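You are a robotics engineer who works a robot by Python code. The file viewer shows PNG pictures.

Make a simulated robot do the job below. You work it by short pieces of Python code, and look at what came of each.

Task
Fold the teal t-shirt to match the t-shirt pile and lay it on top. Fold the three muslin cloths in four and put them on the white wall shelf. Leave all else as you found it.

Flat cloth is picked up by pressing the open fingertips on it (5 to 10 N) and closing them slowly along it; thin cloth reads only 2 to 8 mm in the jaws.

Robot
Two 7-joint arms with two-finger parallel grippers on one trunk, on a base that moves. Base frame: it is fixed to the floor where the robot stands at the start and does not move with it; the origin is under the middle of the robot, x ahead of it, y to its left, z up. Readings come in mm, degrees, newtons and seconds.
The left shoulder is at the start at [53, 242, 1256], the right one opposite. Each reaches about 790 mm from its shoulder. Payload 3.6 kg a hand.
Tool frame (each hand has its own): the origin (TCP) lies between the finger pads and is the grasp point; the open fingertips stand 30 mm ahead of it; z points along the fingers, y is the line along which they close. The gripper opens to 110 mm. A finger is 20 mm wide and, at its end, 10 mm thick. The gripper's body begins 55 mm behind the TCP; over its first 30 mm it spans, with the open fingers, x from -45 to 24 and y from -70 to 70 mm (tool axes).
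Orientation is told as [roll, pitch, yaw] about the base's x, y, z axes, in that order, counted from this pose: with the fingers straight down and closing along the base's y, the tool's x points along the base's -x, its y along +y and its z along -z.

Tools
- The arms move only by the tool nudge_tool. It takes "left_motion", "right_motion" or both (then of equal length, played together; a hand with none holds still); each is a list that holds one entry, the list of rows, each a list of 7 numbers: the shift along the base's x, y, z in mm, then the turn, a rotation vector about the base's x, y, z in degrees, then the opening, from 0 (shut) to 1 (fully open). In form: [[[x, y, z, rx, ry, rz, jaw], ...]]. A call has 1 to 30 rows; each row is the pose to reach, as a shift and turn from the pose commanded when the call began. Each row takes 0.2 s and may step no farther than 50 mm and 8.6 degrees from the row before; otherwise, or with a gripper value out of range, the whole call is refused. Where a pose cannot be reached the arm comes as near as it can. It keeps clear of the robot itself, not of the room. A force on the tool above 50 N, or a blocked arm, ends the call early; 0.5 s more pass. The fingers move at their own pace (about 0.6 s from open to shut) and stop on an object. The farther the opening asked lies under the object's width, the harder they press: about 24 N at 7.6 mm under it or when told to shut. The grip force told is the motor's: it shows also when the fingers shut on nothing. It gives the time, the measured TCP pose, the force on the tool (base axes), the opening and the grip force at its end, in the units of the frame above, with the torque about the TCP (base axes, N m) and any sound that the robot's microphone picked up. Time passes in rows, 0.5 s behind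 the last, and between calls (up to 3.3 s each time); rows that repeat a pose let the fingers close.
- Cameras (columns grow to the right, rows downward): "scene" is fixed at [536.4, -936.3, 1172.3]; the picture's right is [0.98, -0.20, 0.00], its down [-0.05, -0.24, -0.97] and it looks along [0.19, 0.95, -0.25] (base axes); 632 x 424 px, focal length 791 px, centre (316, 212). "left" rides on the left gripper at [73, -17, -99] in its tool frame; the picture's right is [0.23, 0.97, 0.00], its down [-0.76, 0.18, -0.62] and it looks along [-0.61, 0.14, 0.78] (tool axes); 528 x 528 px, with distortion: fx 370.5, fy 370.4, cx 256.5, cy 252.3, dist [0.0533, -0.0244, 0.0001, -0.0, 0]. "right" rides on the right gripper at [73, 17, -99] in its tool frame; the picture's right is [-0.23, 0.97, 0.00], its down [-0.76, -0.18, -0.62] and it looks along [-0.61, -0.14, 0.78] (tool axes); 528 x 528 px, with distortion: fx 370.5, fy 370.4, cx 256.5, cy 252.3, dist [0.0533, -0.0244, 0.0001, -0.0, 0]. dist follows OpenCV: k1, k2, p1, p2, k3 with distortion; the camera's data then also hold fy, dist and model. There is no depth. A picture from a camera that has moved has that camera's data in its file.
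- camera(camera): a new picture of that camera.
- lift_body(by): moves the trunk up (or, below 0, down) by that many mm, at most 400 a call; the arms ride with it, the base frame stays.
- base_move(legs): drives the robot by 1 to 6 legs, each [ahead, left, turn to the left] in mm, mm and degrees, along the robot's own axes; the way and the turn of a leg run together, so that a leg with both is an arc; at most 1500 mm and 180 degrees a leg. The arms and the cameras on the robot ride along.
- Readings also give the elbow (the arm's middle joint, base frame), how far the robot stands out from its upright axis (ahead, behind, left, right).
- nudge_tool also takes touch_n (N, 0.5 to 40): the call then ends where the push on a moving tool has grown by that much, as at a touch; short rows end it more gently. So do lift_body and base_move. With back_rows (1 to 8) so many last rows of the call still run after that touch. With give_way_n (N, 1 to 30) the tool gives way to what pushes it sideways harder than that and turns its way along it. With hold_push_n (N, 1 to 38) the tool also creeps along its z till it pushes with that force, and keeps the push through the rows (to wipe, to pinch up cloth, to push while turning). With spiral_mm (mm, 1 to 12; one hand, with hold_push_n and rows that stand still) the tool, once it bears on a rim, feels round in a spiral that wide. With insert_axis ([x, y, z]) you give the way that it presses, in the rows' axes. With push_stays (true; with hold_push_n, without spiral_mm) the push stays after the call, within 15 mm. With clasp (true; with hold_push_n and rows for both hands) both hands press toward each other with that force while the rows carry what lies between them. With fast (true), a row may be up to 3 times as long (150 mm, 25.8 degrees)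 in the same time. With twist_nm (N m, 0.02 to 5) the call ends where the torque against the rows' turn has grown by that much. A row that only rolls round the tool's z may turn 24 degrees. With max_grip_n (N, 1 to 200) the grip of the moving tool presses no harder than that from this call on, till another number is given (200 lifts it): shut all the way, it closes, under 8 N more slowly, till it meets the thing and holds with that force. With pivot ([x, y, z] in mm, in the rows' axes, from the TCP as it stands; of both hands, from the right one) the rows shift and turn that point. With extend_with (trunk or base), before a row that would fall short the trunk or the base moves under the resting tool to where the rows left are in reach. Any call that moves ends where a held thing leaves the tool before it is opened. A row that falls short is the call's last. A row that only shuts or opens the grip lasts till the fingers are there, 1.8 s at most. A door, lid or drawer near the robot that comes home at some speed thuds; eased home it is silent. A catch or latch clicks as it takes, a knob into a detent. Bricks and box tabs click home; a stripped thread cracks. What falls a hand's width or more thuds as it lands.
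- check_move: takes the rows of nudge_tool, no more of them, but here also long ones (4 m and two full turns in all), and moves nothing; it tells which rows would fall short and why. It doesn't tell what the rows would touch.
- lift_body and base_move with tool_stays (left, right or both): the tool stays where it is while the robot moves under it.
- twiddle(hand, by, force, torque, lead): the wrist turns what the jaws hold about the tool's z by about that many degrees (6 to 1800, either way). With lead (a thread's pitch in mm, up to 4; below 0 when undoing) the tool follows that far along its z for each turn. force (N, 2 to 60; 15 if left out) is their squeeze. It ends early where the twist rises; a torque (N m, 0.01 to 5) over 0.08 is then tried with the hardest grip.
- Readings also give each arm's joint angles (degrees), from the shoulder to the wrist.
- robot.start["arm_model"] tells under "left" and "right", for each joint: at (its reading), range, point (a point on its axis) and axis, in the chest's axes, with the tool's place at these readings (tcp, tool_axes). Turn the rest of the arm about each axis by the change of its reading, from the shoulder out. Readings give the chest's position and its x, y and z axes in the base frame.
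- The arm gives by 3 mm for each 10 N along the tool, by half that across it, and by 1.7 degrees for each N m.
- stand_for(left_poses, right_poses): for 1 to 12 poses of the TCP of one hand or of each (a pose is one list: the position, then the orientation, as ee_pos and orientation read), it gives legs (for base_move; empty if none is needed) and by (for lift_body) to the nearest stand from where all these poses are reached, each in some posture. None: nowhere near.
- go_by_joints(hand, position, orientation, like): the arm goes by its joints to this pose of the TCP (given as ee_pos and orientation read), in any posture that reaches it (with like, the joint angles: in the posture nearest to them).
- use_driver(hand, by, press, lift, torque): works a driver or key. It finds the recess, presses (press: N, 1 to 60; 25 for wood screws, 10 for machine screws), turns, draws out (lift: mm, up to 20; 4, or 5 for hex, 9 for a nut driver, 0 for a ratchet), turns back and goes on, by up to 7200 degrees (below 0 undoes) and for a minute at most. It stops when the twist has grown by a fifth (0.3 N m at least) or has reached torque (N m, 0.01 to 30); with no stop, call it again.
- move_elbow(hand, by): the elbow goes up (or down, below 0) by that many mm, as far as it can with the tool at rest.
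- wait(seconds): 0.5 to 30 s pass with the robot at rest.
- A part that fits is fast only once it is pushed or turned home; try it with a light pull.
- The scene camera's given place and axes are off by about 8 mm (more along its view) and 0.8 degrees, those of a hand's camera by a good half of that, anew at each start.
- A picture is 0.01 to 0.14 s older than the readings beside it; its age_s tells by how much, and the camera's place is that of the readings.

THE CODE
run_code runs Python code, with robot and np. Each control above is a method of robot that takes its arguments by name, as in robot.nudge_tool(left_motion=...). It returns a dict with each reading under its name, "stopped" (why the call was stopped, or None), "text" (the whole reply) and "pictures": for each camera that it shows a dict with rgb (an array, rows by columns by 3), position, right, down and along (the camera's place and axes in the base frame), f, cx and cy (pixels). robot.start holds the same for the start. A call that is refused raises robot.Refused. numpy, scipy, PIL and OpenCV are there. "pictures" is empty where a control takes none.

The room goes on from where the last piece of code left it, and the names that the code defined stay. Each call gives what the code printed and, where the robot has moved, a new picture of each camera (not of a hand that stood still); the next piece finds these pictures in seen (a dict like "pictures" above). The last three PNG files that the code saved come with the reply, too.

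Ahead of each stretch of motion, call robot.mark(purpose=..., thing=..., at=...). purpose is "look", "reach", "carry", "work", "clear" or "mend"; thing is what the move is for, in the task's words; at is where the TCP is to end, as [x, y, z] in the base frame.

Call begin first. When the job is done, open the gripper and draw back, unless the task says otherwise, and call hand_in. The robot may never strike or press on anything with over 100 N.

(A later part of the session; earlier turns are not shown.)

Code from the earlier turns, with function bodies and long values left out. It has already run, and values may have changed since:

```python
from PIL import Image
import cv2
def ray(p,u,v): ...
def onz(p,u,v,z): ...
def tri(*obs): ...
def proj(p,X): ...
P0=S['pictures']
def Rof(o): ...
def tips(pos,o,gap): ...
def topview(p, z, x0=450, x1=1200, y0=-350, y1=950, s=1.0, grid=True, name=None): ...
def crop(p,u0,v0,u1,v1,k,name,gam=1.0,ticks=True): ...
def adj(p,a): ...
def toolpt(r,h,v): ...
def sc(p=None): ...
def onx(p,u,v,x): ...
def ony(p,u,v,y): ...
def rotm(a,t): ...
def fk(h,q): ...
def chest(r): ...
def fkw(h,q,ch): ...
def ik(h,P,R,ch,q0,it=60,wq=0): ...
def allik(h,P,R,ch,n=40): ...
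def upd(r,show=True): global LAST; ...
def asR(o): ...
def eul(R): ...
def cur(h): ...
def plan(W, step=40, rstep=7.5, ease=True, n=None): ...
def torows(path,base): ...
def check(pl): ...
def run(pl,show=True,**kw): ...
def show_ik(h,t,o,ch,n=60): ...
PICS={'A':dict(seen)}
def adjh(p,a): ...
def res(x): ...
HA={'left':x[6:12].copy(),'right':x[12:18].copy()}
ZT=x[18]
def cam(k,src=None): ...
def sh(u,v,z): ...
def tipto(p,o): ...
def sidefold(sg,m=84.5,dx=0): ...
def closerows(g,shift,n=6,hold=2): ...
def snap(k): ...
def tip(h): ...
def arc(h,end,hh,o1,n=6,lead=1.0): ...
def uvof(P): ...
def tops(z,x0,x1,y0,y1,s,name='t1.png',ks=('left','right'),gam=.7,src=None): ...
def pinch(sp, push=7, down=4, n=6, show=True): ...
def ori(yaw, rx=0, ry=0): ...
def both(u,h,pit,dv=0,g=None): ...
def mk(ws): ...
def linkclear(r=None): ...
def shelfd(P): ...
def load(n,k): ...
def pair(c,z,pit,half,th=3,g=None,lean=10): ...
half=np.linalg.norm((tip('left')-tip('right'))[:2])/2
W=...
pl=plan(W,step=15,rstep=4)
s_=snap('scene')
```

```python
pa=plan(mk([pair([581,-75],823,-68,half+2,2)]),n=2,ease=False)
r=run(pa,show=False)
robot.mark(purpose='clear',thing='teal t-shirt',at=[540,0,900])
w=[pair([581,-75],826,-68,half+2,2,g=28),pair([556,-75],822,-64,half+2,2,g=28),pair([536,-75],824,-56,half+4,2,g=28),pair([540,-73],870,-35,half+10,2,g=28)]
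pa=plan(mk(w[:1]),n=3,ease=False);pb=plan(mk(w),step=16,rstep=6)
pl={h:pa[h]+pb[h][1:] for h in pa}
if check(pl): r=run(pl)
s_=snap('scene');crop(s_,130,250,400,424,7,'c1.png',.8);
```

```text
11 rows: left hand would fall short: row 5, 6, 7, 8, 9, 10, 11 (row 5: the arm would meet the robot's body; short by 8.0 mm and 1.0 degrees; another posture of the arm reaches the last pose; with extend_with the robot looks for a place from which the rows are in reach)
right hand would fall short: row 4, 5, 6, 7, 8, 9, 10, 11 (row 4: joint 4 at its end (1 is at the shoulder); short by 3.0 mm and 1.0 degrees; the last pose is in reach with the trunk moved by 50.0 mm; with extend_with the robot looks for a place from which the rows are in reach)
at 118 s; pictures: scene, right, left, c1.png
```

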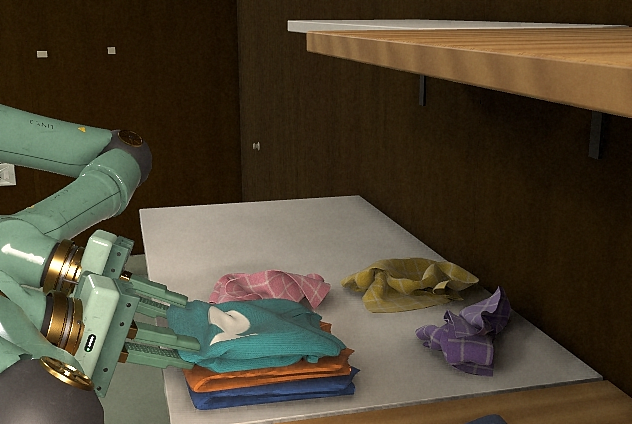

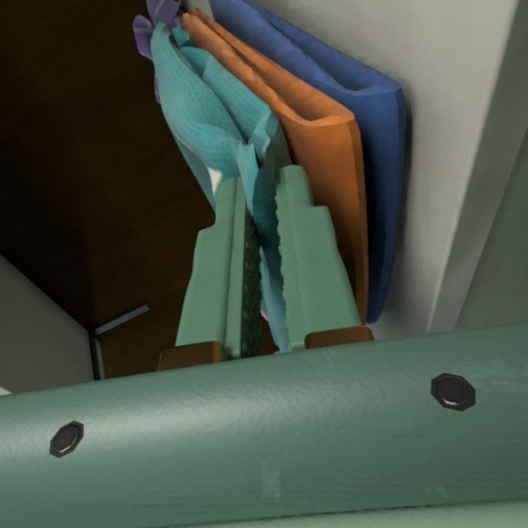

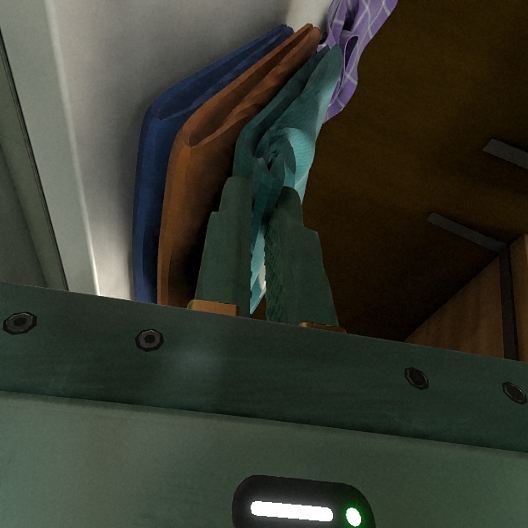

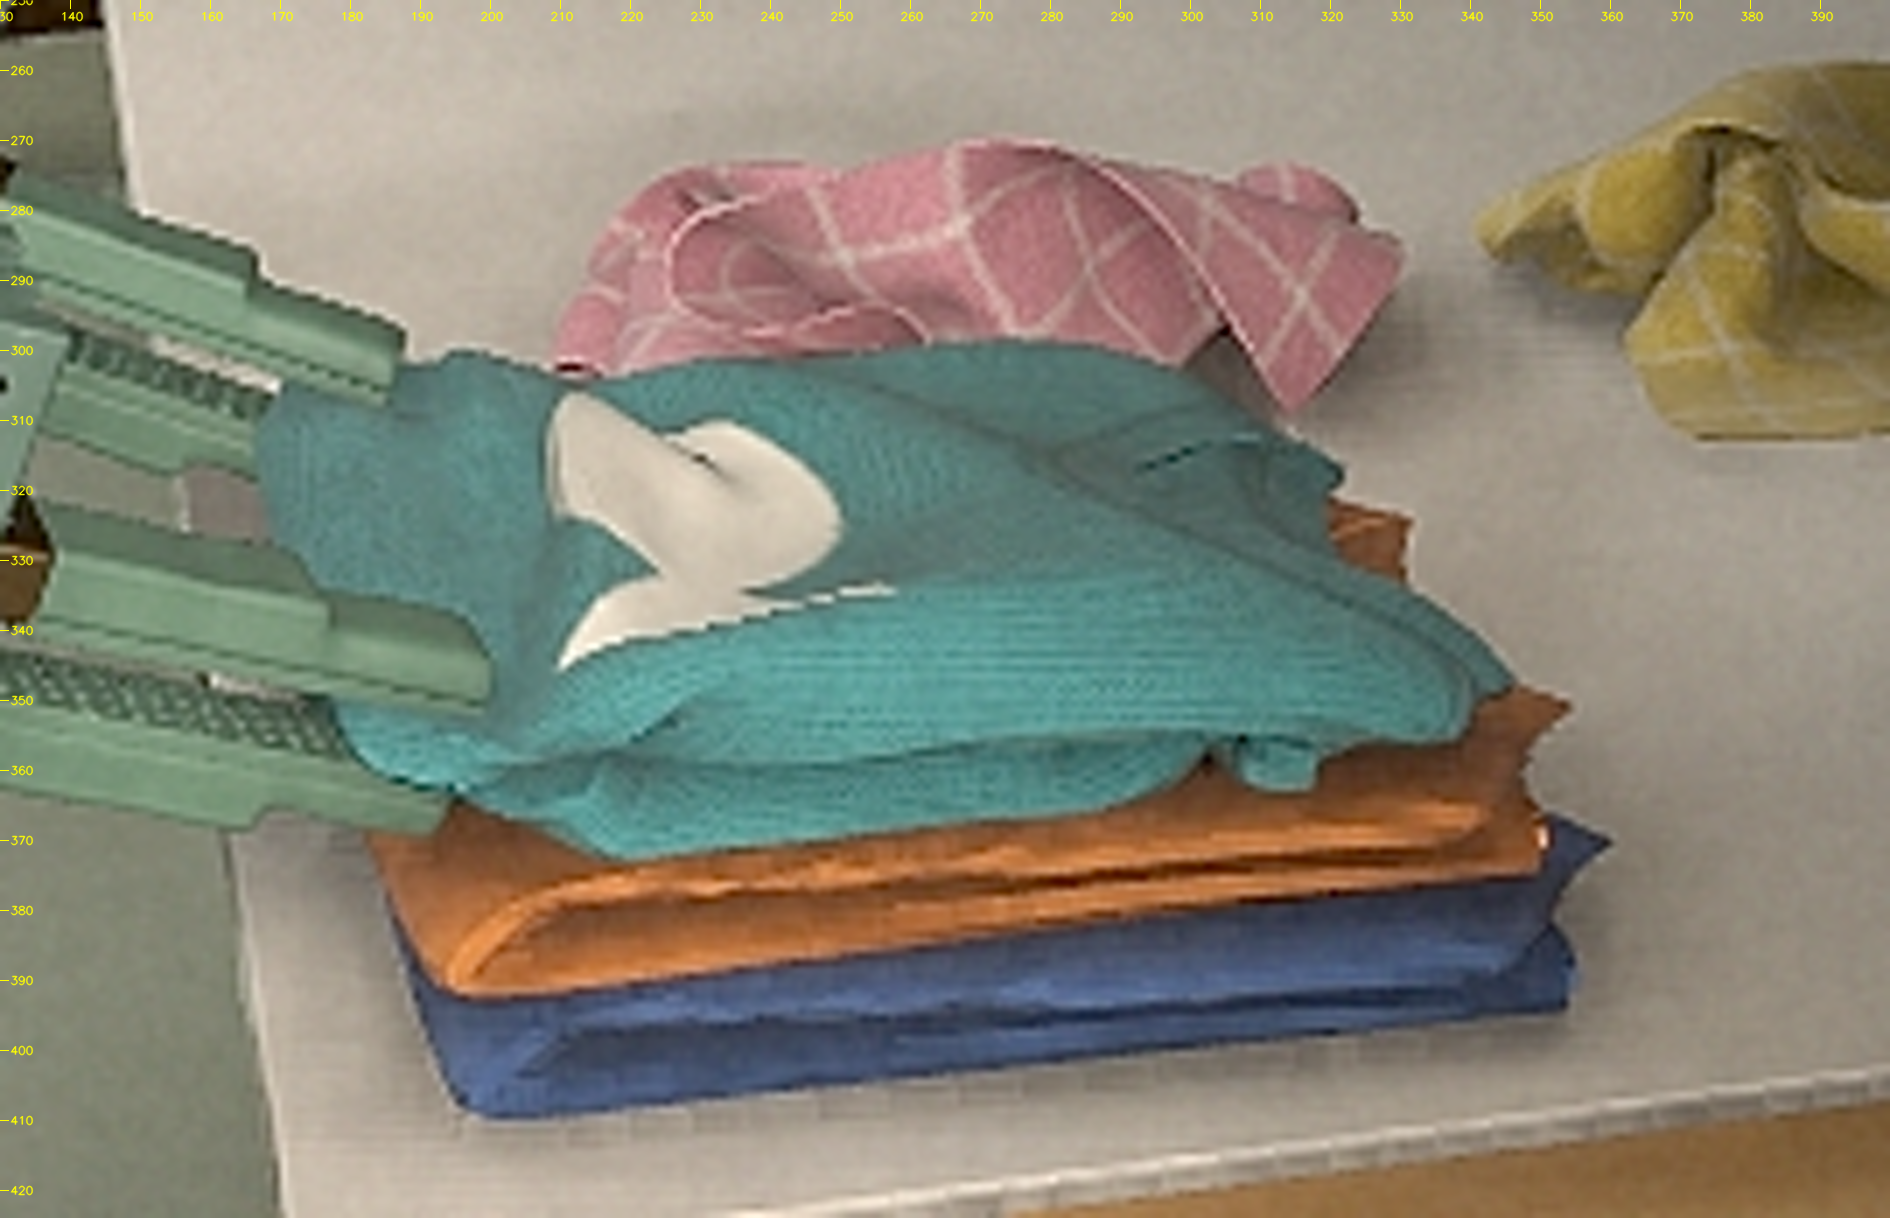

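```python
robot.mark(purpose='carry',thing='teal t-shirt, square on the pile',at=[565,-10,834])
r=run(plan(mk([pair([593,-75],822,-68,half+2,2)]),n=3,ease=False),show=False)
robot.mark(purpose='clear',thing='teal t-shirt',at=[505,-10,837])
r=run(plan(mk([pair([593,-75],825,-68,half+2,2,g=28)]),n=3,ease=False),show=False)
r=upd(robot.base_move(legs=[[-65,0,0]]))
s_=snap('scene');crop(s_,130,250,400,424,7,'c1.png',.8);
```

```text
t 121.0 stopped: None | base [33.7, -65.2, 0.1] chest [138.2, -63.2, 1055.9]
  left [500.4, -10.3, 835.0] [68.1, -3.9, -97.3] F [-0.5, 0.6, -0.2] gap 28.0 0.2 elb [442.9, 272.1, 974.0] q [94.0, 22.0, -115.0, 137.0, 45.0, -133.0, 72.0]
  right [504.5, -142.6, 835.7] [-68.0, -3.8, 101.0] F [-1.1, -0.9, -0.3] gap 28.2 0.0 elb [400.0, -461.0, 931.1] q [82.0, 36.0, -104.0, 141.0, 26.0, -117.0, 47.0]
at 121 s; pictures: scene, right, left, c1.png
```

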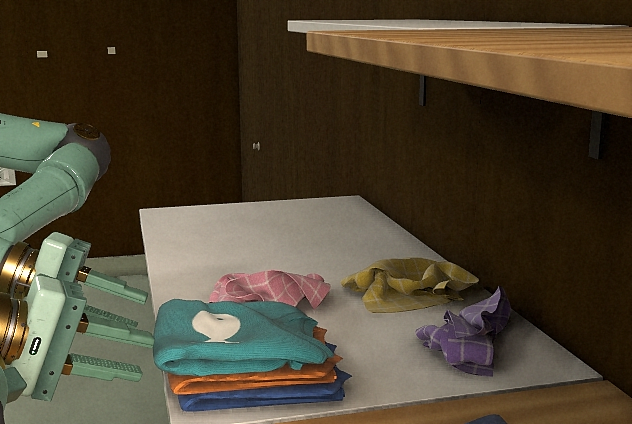

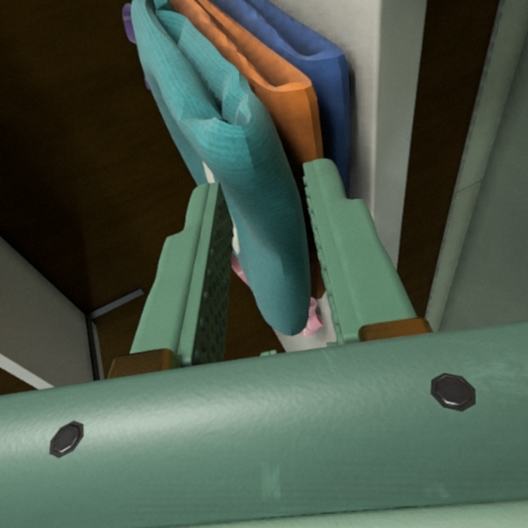

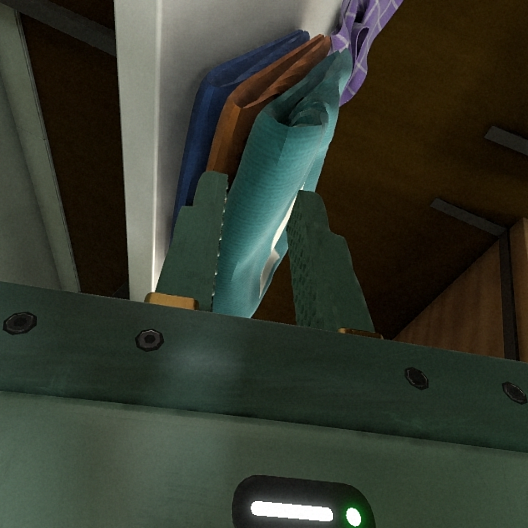

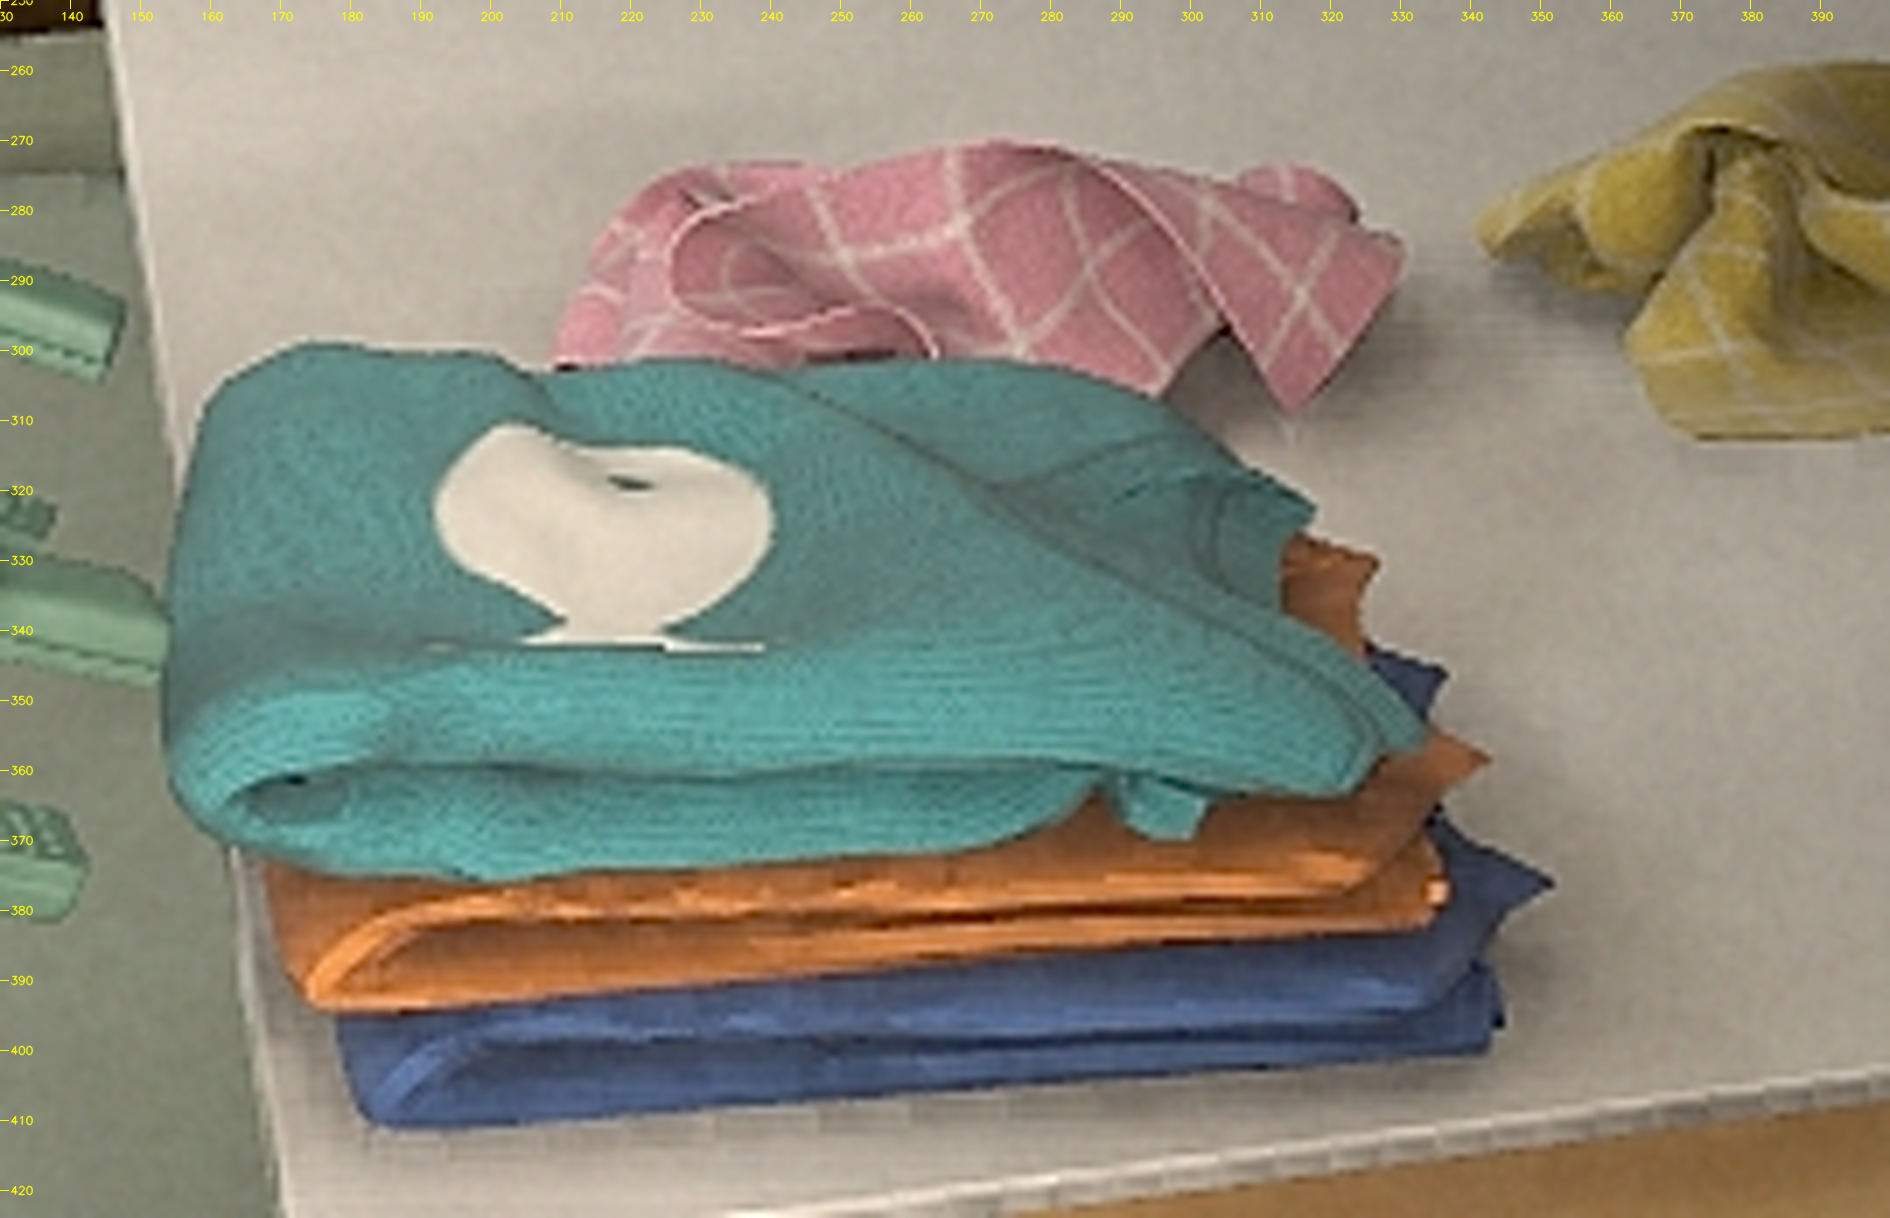

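```python
s_=cam('scene')
for n,a,b,z in[('blue front',(198,409),(185,410.5),2),('blue back',(354,394),(342.5,400),2),('blue neck',(360,370.5),(352,376),15),('or front',(195,391),(175,393),20),('or neckL',(331,324),(327,330),32),('or neckR',(354.5,351),(343,358.5),32)]:
    A,B=onz(s_,*a,ZT+z),onz(s_,*b,ZT+z);print(n,A.round(),B.round(),(B-A).round())
for n,b,z in[('teal frontR',(154,358),52),('teal frontL',(160,308),52),('teal neckL',(318,322.5),42),('teal neckR',(333.5,355),38),('teal side',(200,375.5),36),('teal far',(270,301.5),58)]: print(n,onz(s_,*b,ZT+z).round())
cl,cr=cam('left'),cam('right')
print('teal left front corner',tri((cl,262,112),(cr,296,330)),'teal right front',tri((cr,268,118),(s_,155,362)))
print('orange L',tri((cl,228,97),(cr,322,290)),'blue R',tri((cr,347,58),(s_,184,409)))
```

```text
blue front [ 583. -151.  765.] [ 569. -151.  765.] [-14.  -0.   0.]
blue back [ 755. -155.  765.] [ 739. -166.  765.] [-16. -11.   0.]
blue neck [ 770. -125.  778.] [ 758. -137.  778.] [-13. -12.   0.]
or front [ 581. -144.  783.] [ 559. -144.  783.] [-21.   0.   0.]
or neckL [761. -23. 795.] [751. -41. 795.] [ -9. -18.  -0.]
or neckR [ 768. -108.  795.] [ 750. -125.  795.] [-18. -17.   0.]
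teal frontR [ 539. -120.  815.]
teal frontL [550.  29. 815.]
teal neckL [740. -38. 805.]
teal neckR [ 739. -126.  801.]
teal side [ 587. -141.  799.]
teal far [687.   5. 821.]
teal left front corner (array([552. ,  11. , 815.1]), [5.6, 5.6]) teal right front (array([ 540. , -157.3,  819.9]), [6.4, 6.4])
orange L (array([567.3,   2.9, 788.9]), [1.6, 1.6]) blue R (array([ 567.7, -152.2,  766.6]), [0.4, 0.4])
at 121 s; pictures: none, as the robot has not moved
```

```python
robot.mark(purpose='mend',thing='t-shirt pile, push it back square',at=[566,-72,800])
o2=[0,0,2.5]
W={'right':[([492,-130,860],ori(70,5,-45),60),([500,-95,850],ori(30,0,-15),100),([512,-73,812],o2,110),([520,-72,801],o2,110)],
   'left':[([500,40,880],ori(-70,-8,-45),50),([540,110,940],ori(-35,-3,-20),90),([600,165,990],[0,-3,-5],110),([615,175,1000],[0,0,0],110)]}
pl=plan(W,step=35,rstep=8)
if check(pl):
    r=run(pl,show=False)
    if not r['stopped']:
        r=run(plan({'right':[([566,-71,801],o2,110)]},step=9))
s_=snap('scene');crop(s_,130,250,400,424,7,'c1.png',.8);
```

```text
18 rows: every row is in reach
t 126.9 stopped: None | base [33.6, -65.2, 0.1] chest [137.0, -62.6, 1055.9]
  left [613.6, 175.5, 1000.9] [0.0, -0.1, 0.1] F [-0.1, -0.4, -0.4] gap 108.0 0.1 elb [394.1, 358.9, 1140.9] q [128.0, 40.0, -96.0, 86.0, 148.0, -122.0, 88.0]
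  right [566.0, -70.8, 801.4] [0.1, -0.1, 2.6] F [-0.5, -0.6, 0.5] gap 109.2 0.1 elb [454.1, -335.9, 955.9] q [88.0, 11.0, -76.0, 88.0, 113.0, -123.0, 113.0]
  >> ["right joints allow a turn about the tool's z of: [100.0, -300.0]"]
at 127 s; pictures: scene, right, left, c1.png
```

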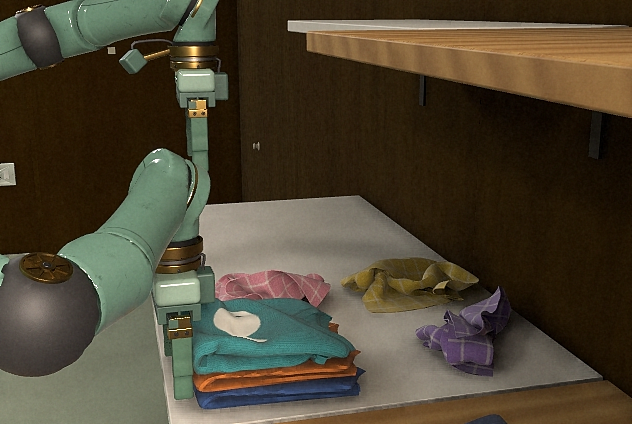

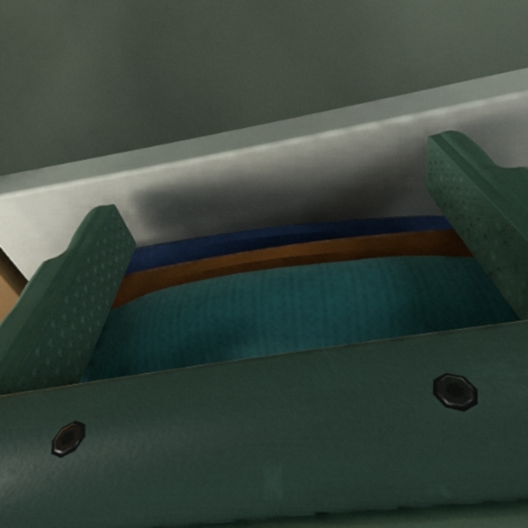

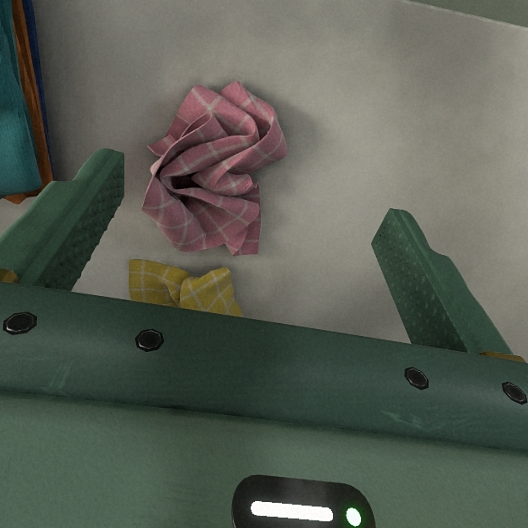

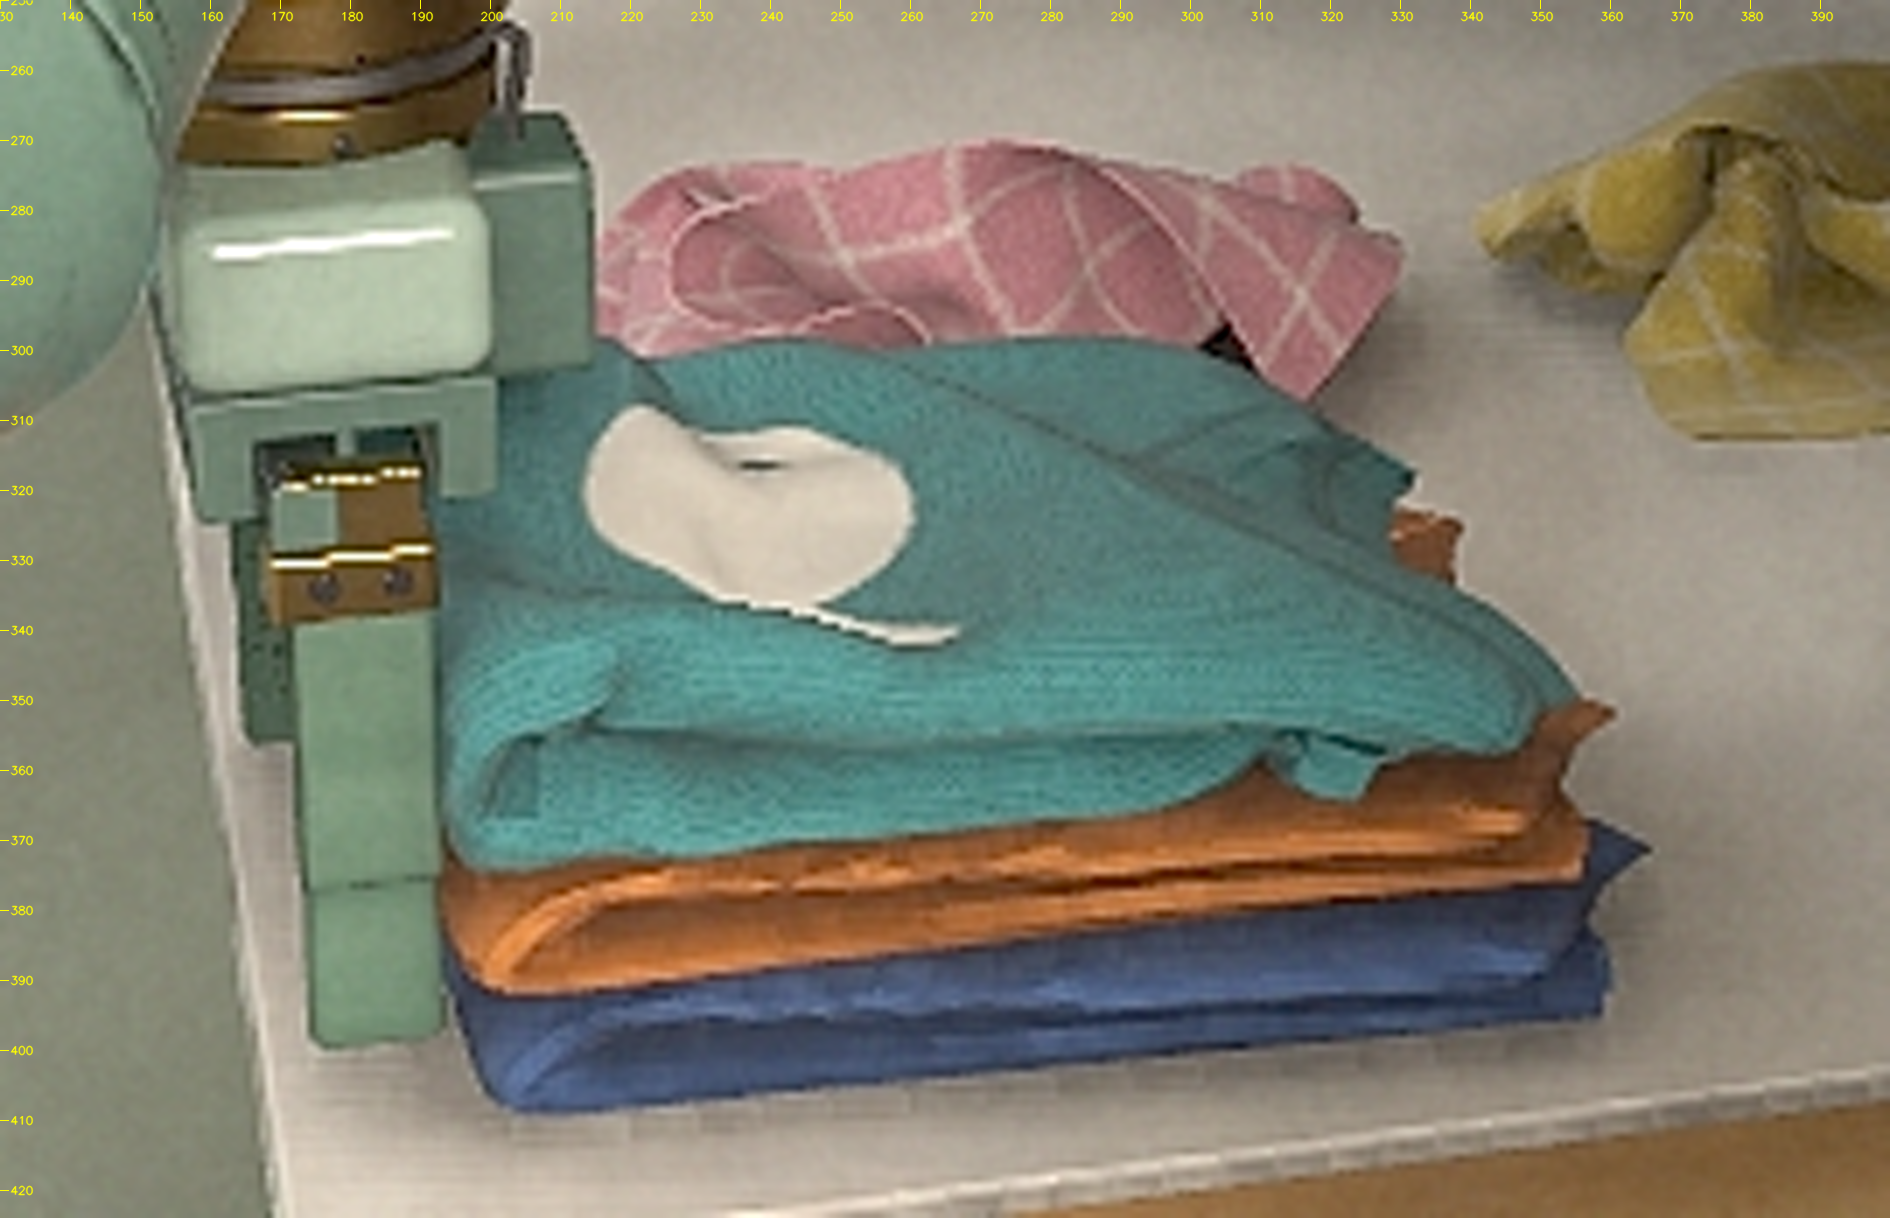

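```python
PICS['pink1']=dict(seen)
robot.mark(purpose='clear',thing='t-shirt pile',at=[560,-30,1000])
pl=plan({'right':[([542,-72,806],None,110),([535,-68,880],None,110),([560,-30,1000],[0,-3,10],110)]},step=35)
if check(pl): r=run(pl)
crop(PICS['pink1']['left'],125,65,305,275,7,'c1.png',.8);
```

```text
8 rows: every row is in reach
t 129.0 stopped: None | base [33.6, -65.2, 0.1] chest [137.4, -62.9, 1055.1]
  left [613.6, 175.5, 1000.8] [0.0, -0.1, 0.1] F [0.1, -0.3, 0.0] gap 108.0 0.0 elb [395.0, 358.7, 1141.1] q [128.0, 40.0, -96.0, 86.0, 148.0, -122.0, 88.0]
  right [559.7, -30.5, 1000.5] [-0.4, -2.6, 9.6] F [-0.6, -0.2, -0.2] gap 109.2 0.0 elb [465.1, -294.2, 1105.9] q [116.0, 4.0, -76.0, 79.0, 144.0, -134.0, 118.0]
  >> ["right joints allow a turn about the tool's z of: [90.0, -310.0]"]
at 129 s; pictures: scene, right, c1.png
```

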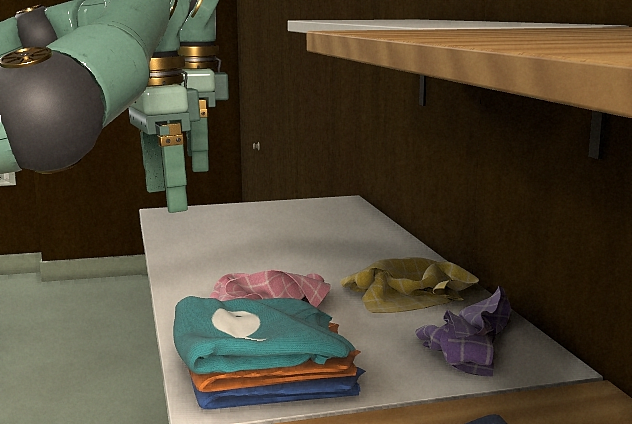

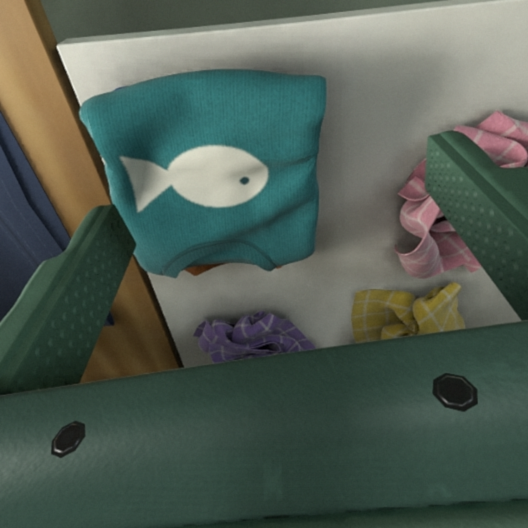

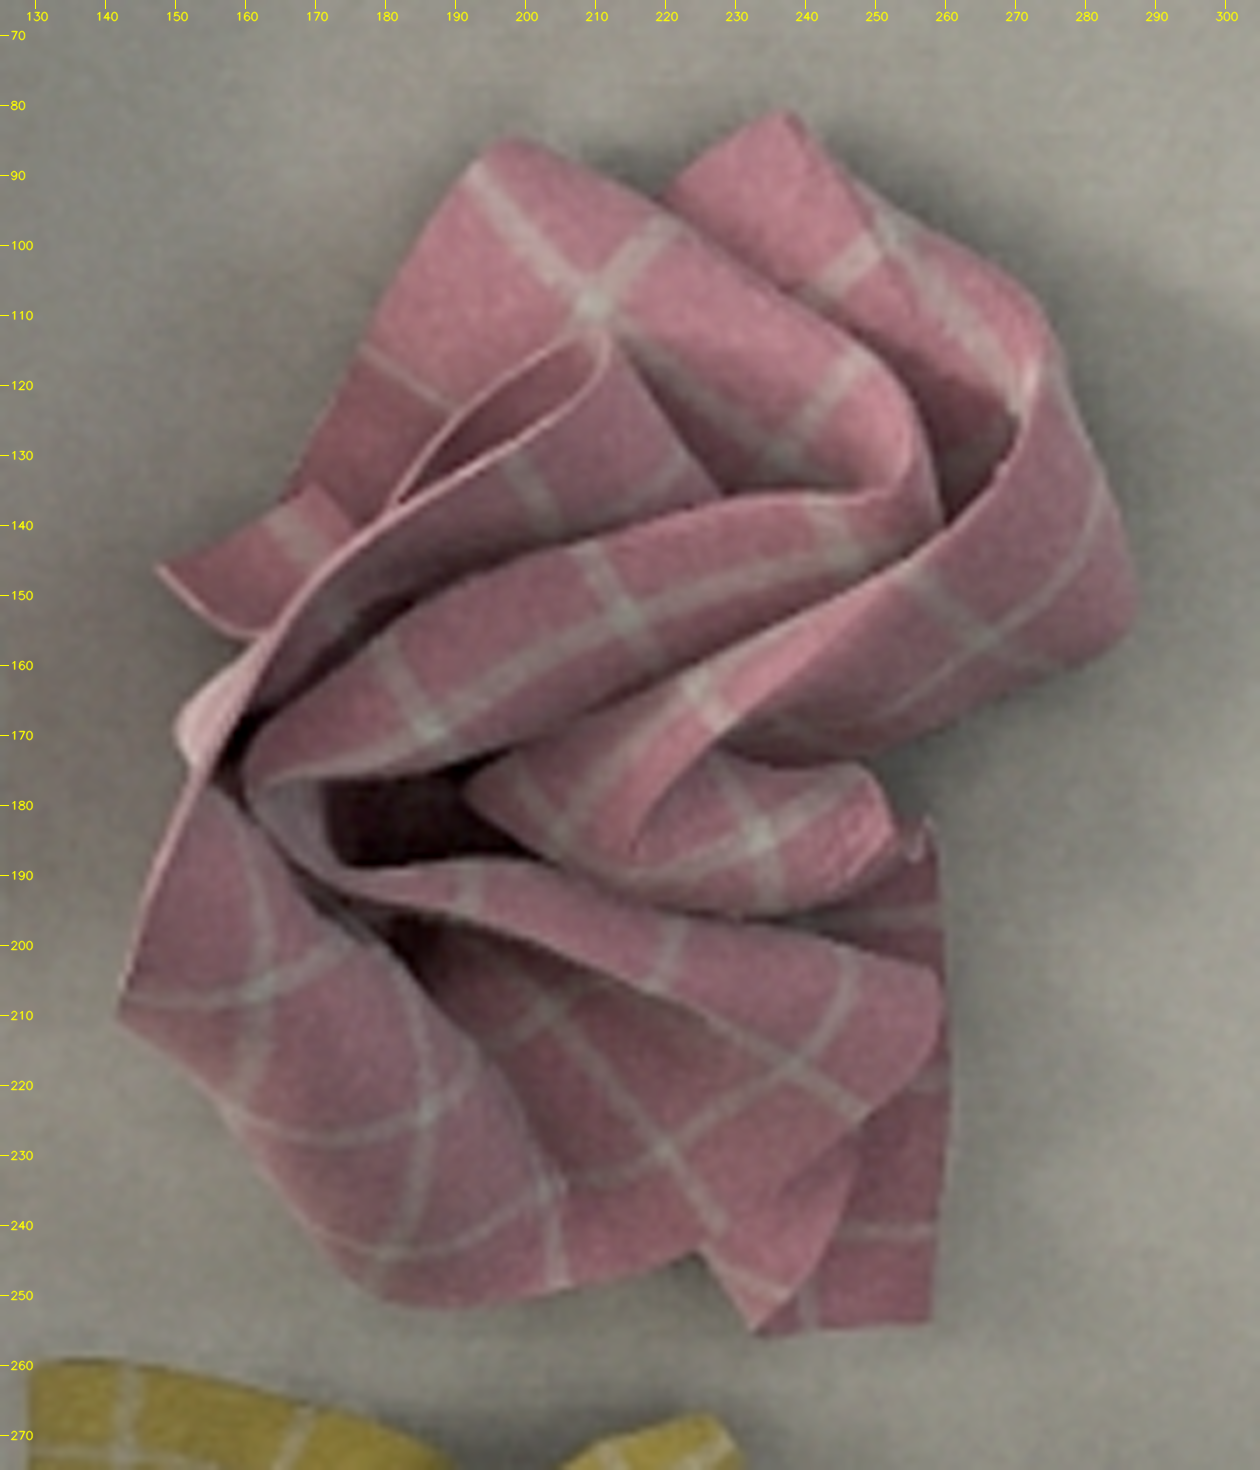

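```python
tops(ZT+55,520,820,-200,60,2.5,name='t1.png',ks=('right',))
a=crop(P0['scene'],200,255,340,325,12,None,.8)
Image.fromarray(a).save('c1.png')
b=crop(load(11,'right'),20,115,180,255,6,None,.7);c=crop(seen['right'],385,100,528,290,6,None,.8);c=cv2.resize(c,(int(c.shape[1]*840/c.shape[0]),840))
Image.fromarray(np.hstack([b,c])).save('c2.png')
```

```text
at 129 s; pictures: t1.png, c1.png, c2.png
```

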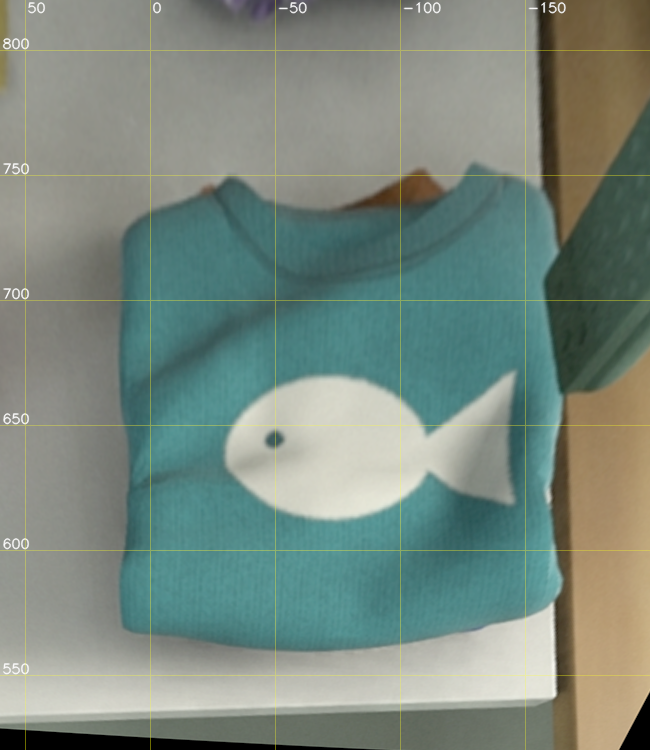

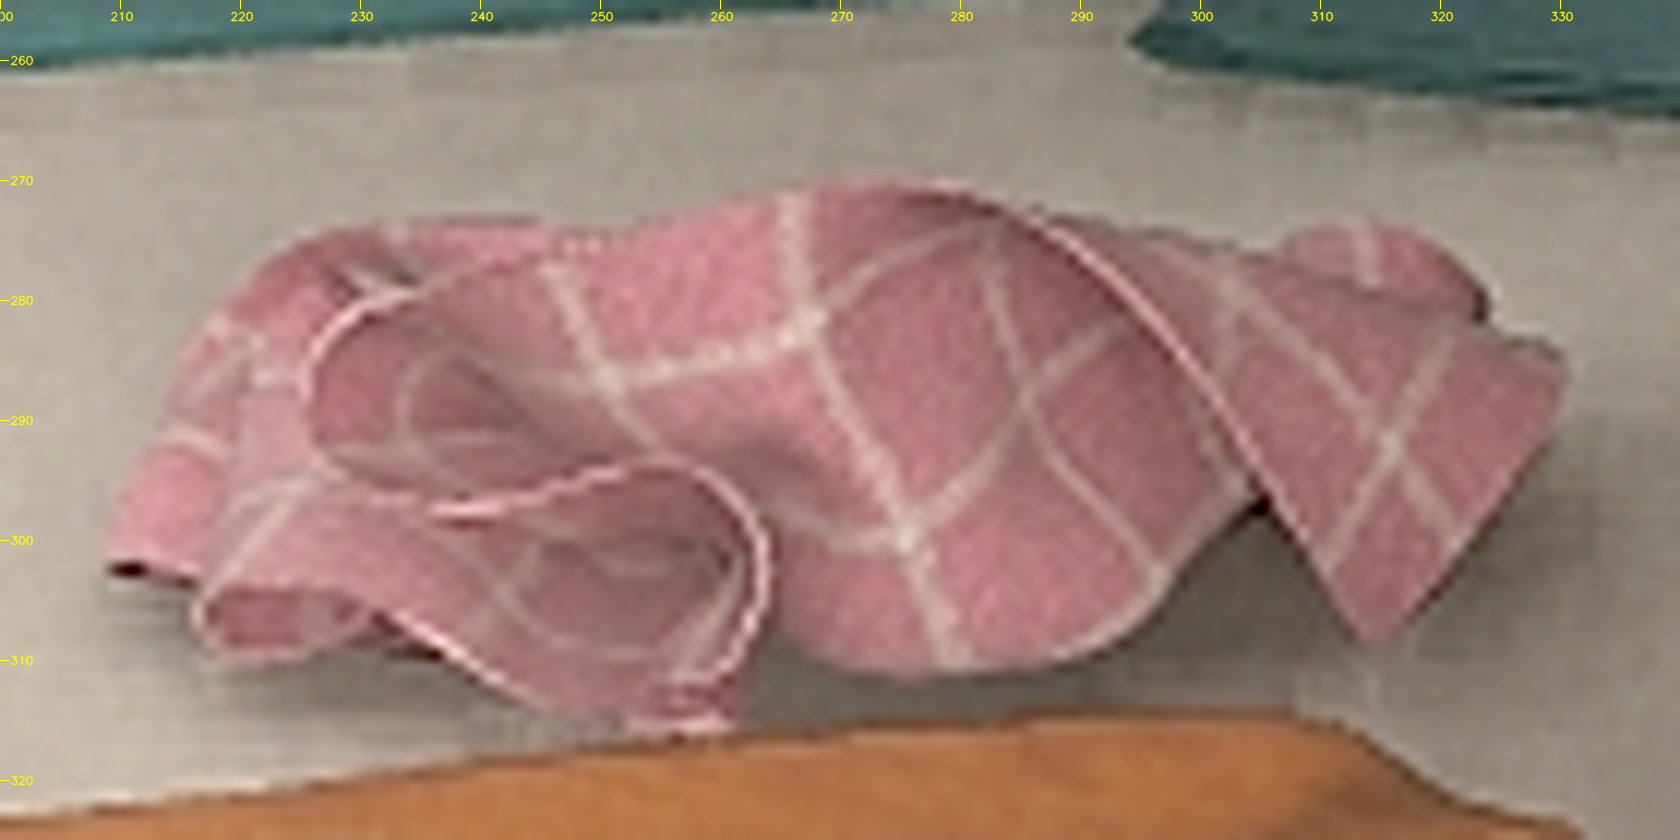

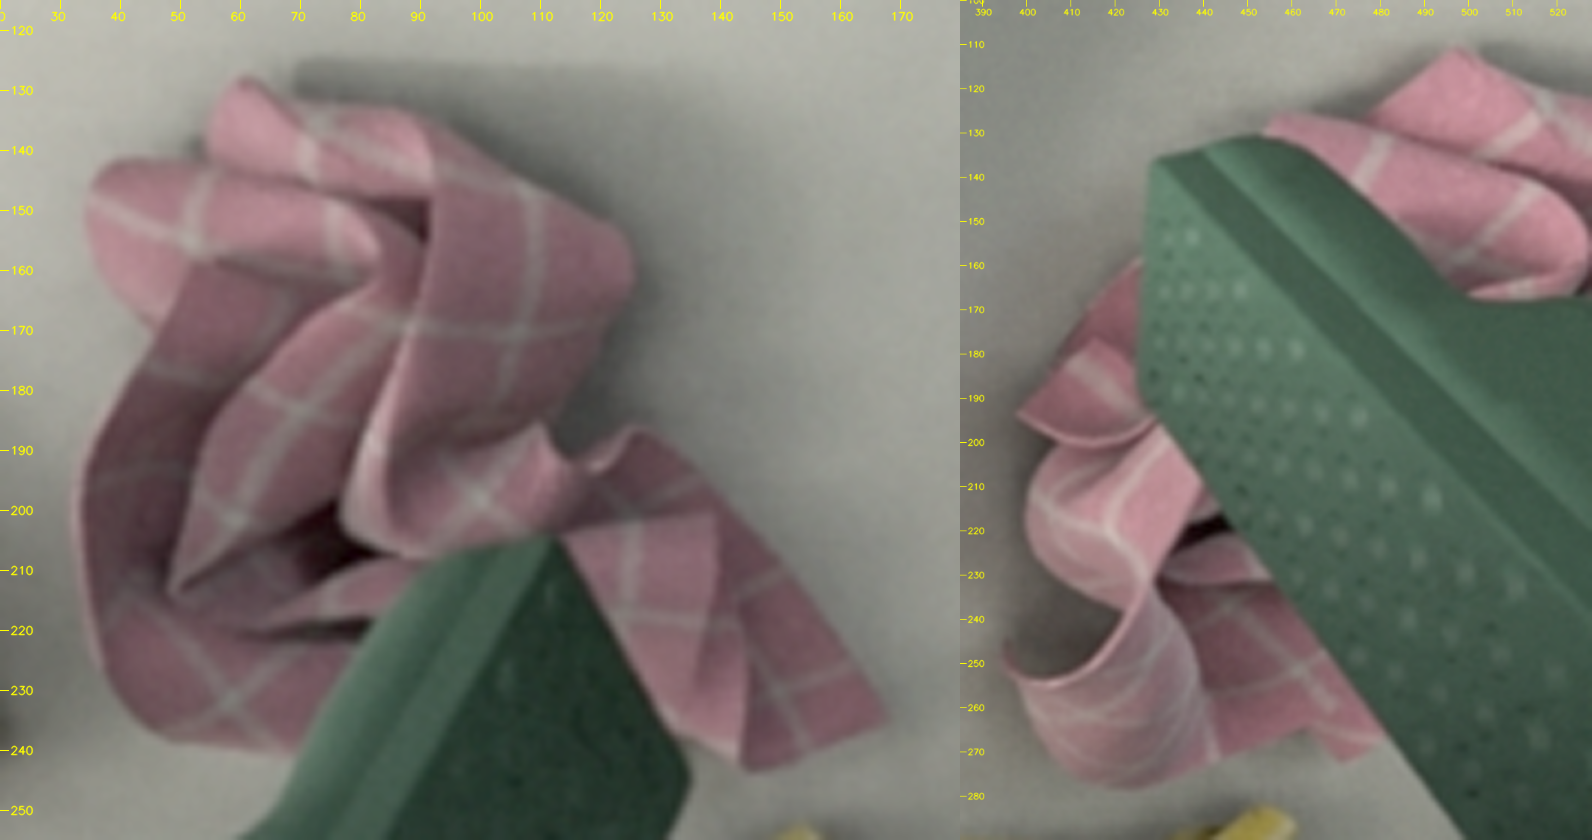

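```python
cl=cam('left',PICS['pink1']);cr=cam('right');s0=sc()
print('B',tri((cl,142,210),(cr,394.5,246),(s0,314.3,308.7)),tri((cr,394.5,246),(s0,314.3,308.7)))
print('B line1 on BC',tri((cl,142.5,208),(s0,310.5,302)))
print('B line1 on BA',tri((cl,157,223.5),(s0,321.5,300)))
print('B cross',tri((cl,161,207),(s0,316,291.7)))
print('BA top',tri((cl,178,250),(s0,330.5,286)))
print('BC top',tri((cl,160,160),(s0,274,270)))
print('C',tri((cl,147,146),(cr,397.5,193.5)),tri((cl,147,146),(s0,260,315.5)))
print('C edge1',tri((cl,169.5,134.5),(cr,415,177)))
print('C edge2',tri((cl,161,156),(cr,420,199)))
print('A',tri((cl,257.7,253.5),(adjh(load(11,'right'),HA['right']),168,235)))
```

```text
B (array([761.8,  94.5, 774.4]), [7.8, 9.8, 4.5]) (array([767.6, 108.2, 765. ]), [0.3, 0.3])
B line1 on BC (array([757. ,  88.8, 782.6]), [0.8, 0.8])
B line1 on BA (array([776.1, 103.3, 778.5]), [1.0, 1.0])
B cross (array([761.2, 106.6, 785.3]), [10.2, 10.2])
BA top (array([796.3, 129. , 789.8]), [0.2, 0.2])
BC top (array([696.8, 108.5, 820.8]), [14.7, 14.7])
C (array([688.1,  91.2, 782. ]), [1.1, 1.1]) (array([689.8,  88.8, 771.1]), [4.3, 4.3])
C edge1 (array([677.9, 108.3, 770.7]), [1.0, 1.0])
C edge2 (array([686.5, 106.7, 796.8]), [2.0, 2.0])
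A (array([801.6, 218.2, 766. ]), [0.3, 0.3])
at 129 s; pictures: none, as the robot has not moved
```

```python
robot.mark(purpose='reach',thing='pink muslin cloth, a corner',at=[790,220,850])
r=upd(robot.base_move(legs=[[116,280,0]],tool_stays='both'))
oL=ori(-90,-10);oRw=ori(90,60)
W={'left':[([690,215,925],ori(-50,-6),60),(tipto([770,218,ZT+75],oL),oL,35),(tipto([790,217,ZT+48],oL),oL,27)],
   'right':[([590,-25,960],ori(55,25),70),([620,-15,930],ori(82,50),50),(tipto([630,15,905],oRw),oRw,45)]}
pl=plan(W,step=30,rstep=8)
if not r['stopped'] and check(pl): r=run(pl)
print(linkclear())
```

```text
t 135.7 stopped: None | base [146.5, 217.6, 0.3] chest [250.6, 219.0, 1055.9]
  left [613.3, 176.8, 1000.4] [0.1, 0.0, 0.1] F [0.2, 0.0, -0.2] gap 108.0 0.0 elb [545.9, 458.0, 1193.2] q [134.0, 5.0, -96.0, 89.0, 151.0, -105.0, 115.0]
  right [559.2, -29.0, 1000.4] [-0.4, -3.1, 9.7] F [-0.4, -0.2, -0.1] gap 109.2 0.2 elb [443.8, -279.9, 1090.9] q [117.0, 61.0, -71.0, 129.0, 160.0, -136.0, 114.0]
15 rows: every row is in reach
t 139.9 stopped: None | base [146.5, 217.6, 0.3] chest [250.2, 218.5, 1056.3]
  left [789.6, 222.3, 840.3] [-0.3, -10.0, -90.0] F [0.1, -0.3, 0.4] gap 26.0 0.1 elb [576.0, 448.8, 1001.1] q [96.0, 3.0, -72.0, 54.0, 113.0, -110.0, -6.0]
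  right [629.6, -10.6, 920.5] [0.2, -60.0, 89.7] F [-2.3, 0.1, 0.6] gap 46.0 0.0 elb [379.9, -281.8, 912.9] q [46.0, 58.0, -17.0, 110.0, 146.0, -95.0, -26.0]
  >> ["left joints allow a turn about the tool's z of: [170.0, -200.0]", "right joints allow a turn about the tool's z of: [220.0, -190.0]"]
{'left': 63, 'right': 168}
at 140 s; pictures: scene, right, left
```

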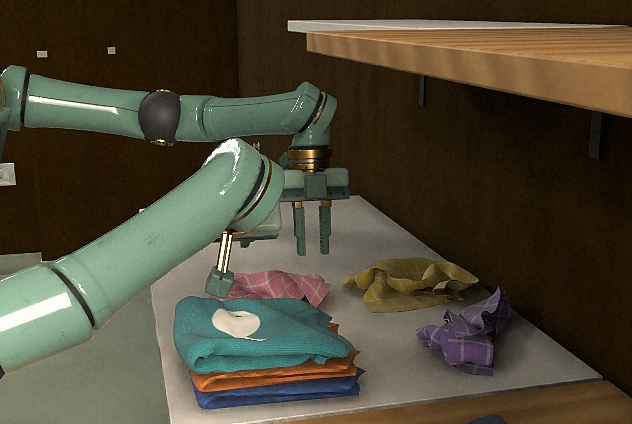

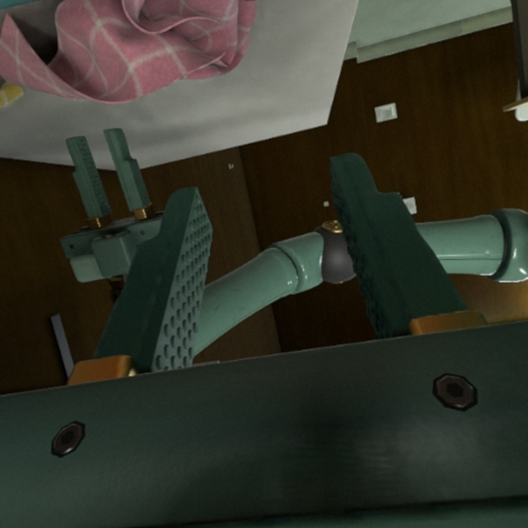

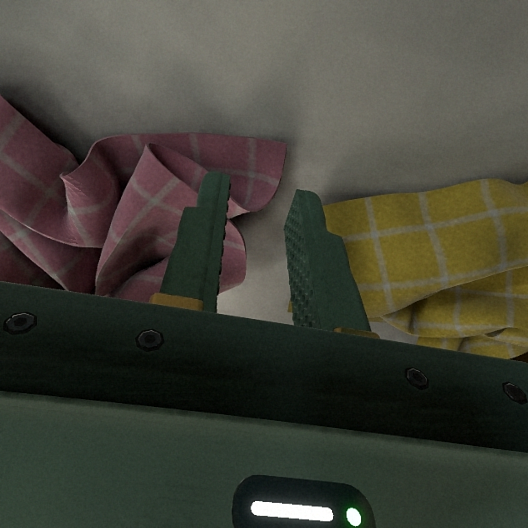

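```python
tops(ZT+2,700,880,130,270,6,ks=('left',))
print(onz(cam('left'),287,143,ZT+2).round(1), tri((cam('left'),287,143),(cam('left',PICS['pink1']),257.7,253.5)))
```

```text
[802.8 218.8 764.8] (array([802.8, 218.4, 764. ]), [0.1, 0.1])
at 140 s; pictures: t1.png
```

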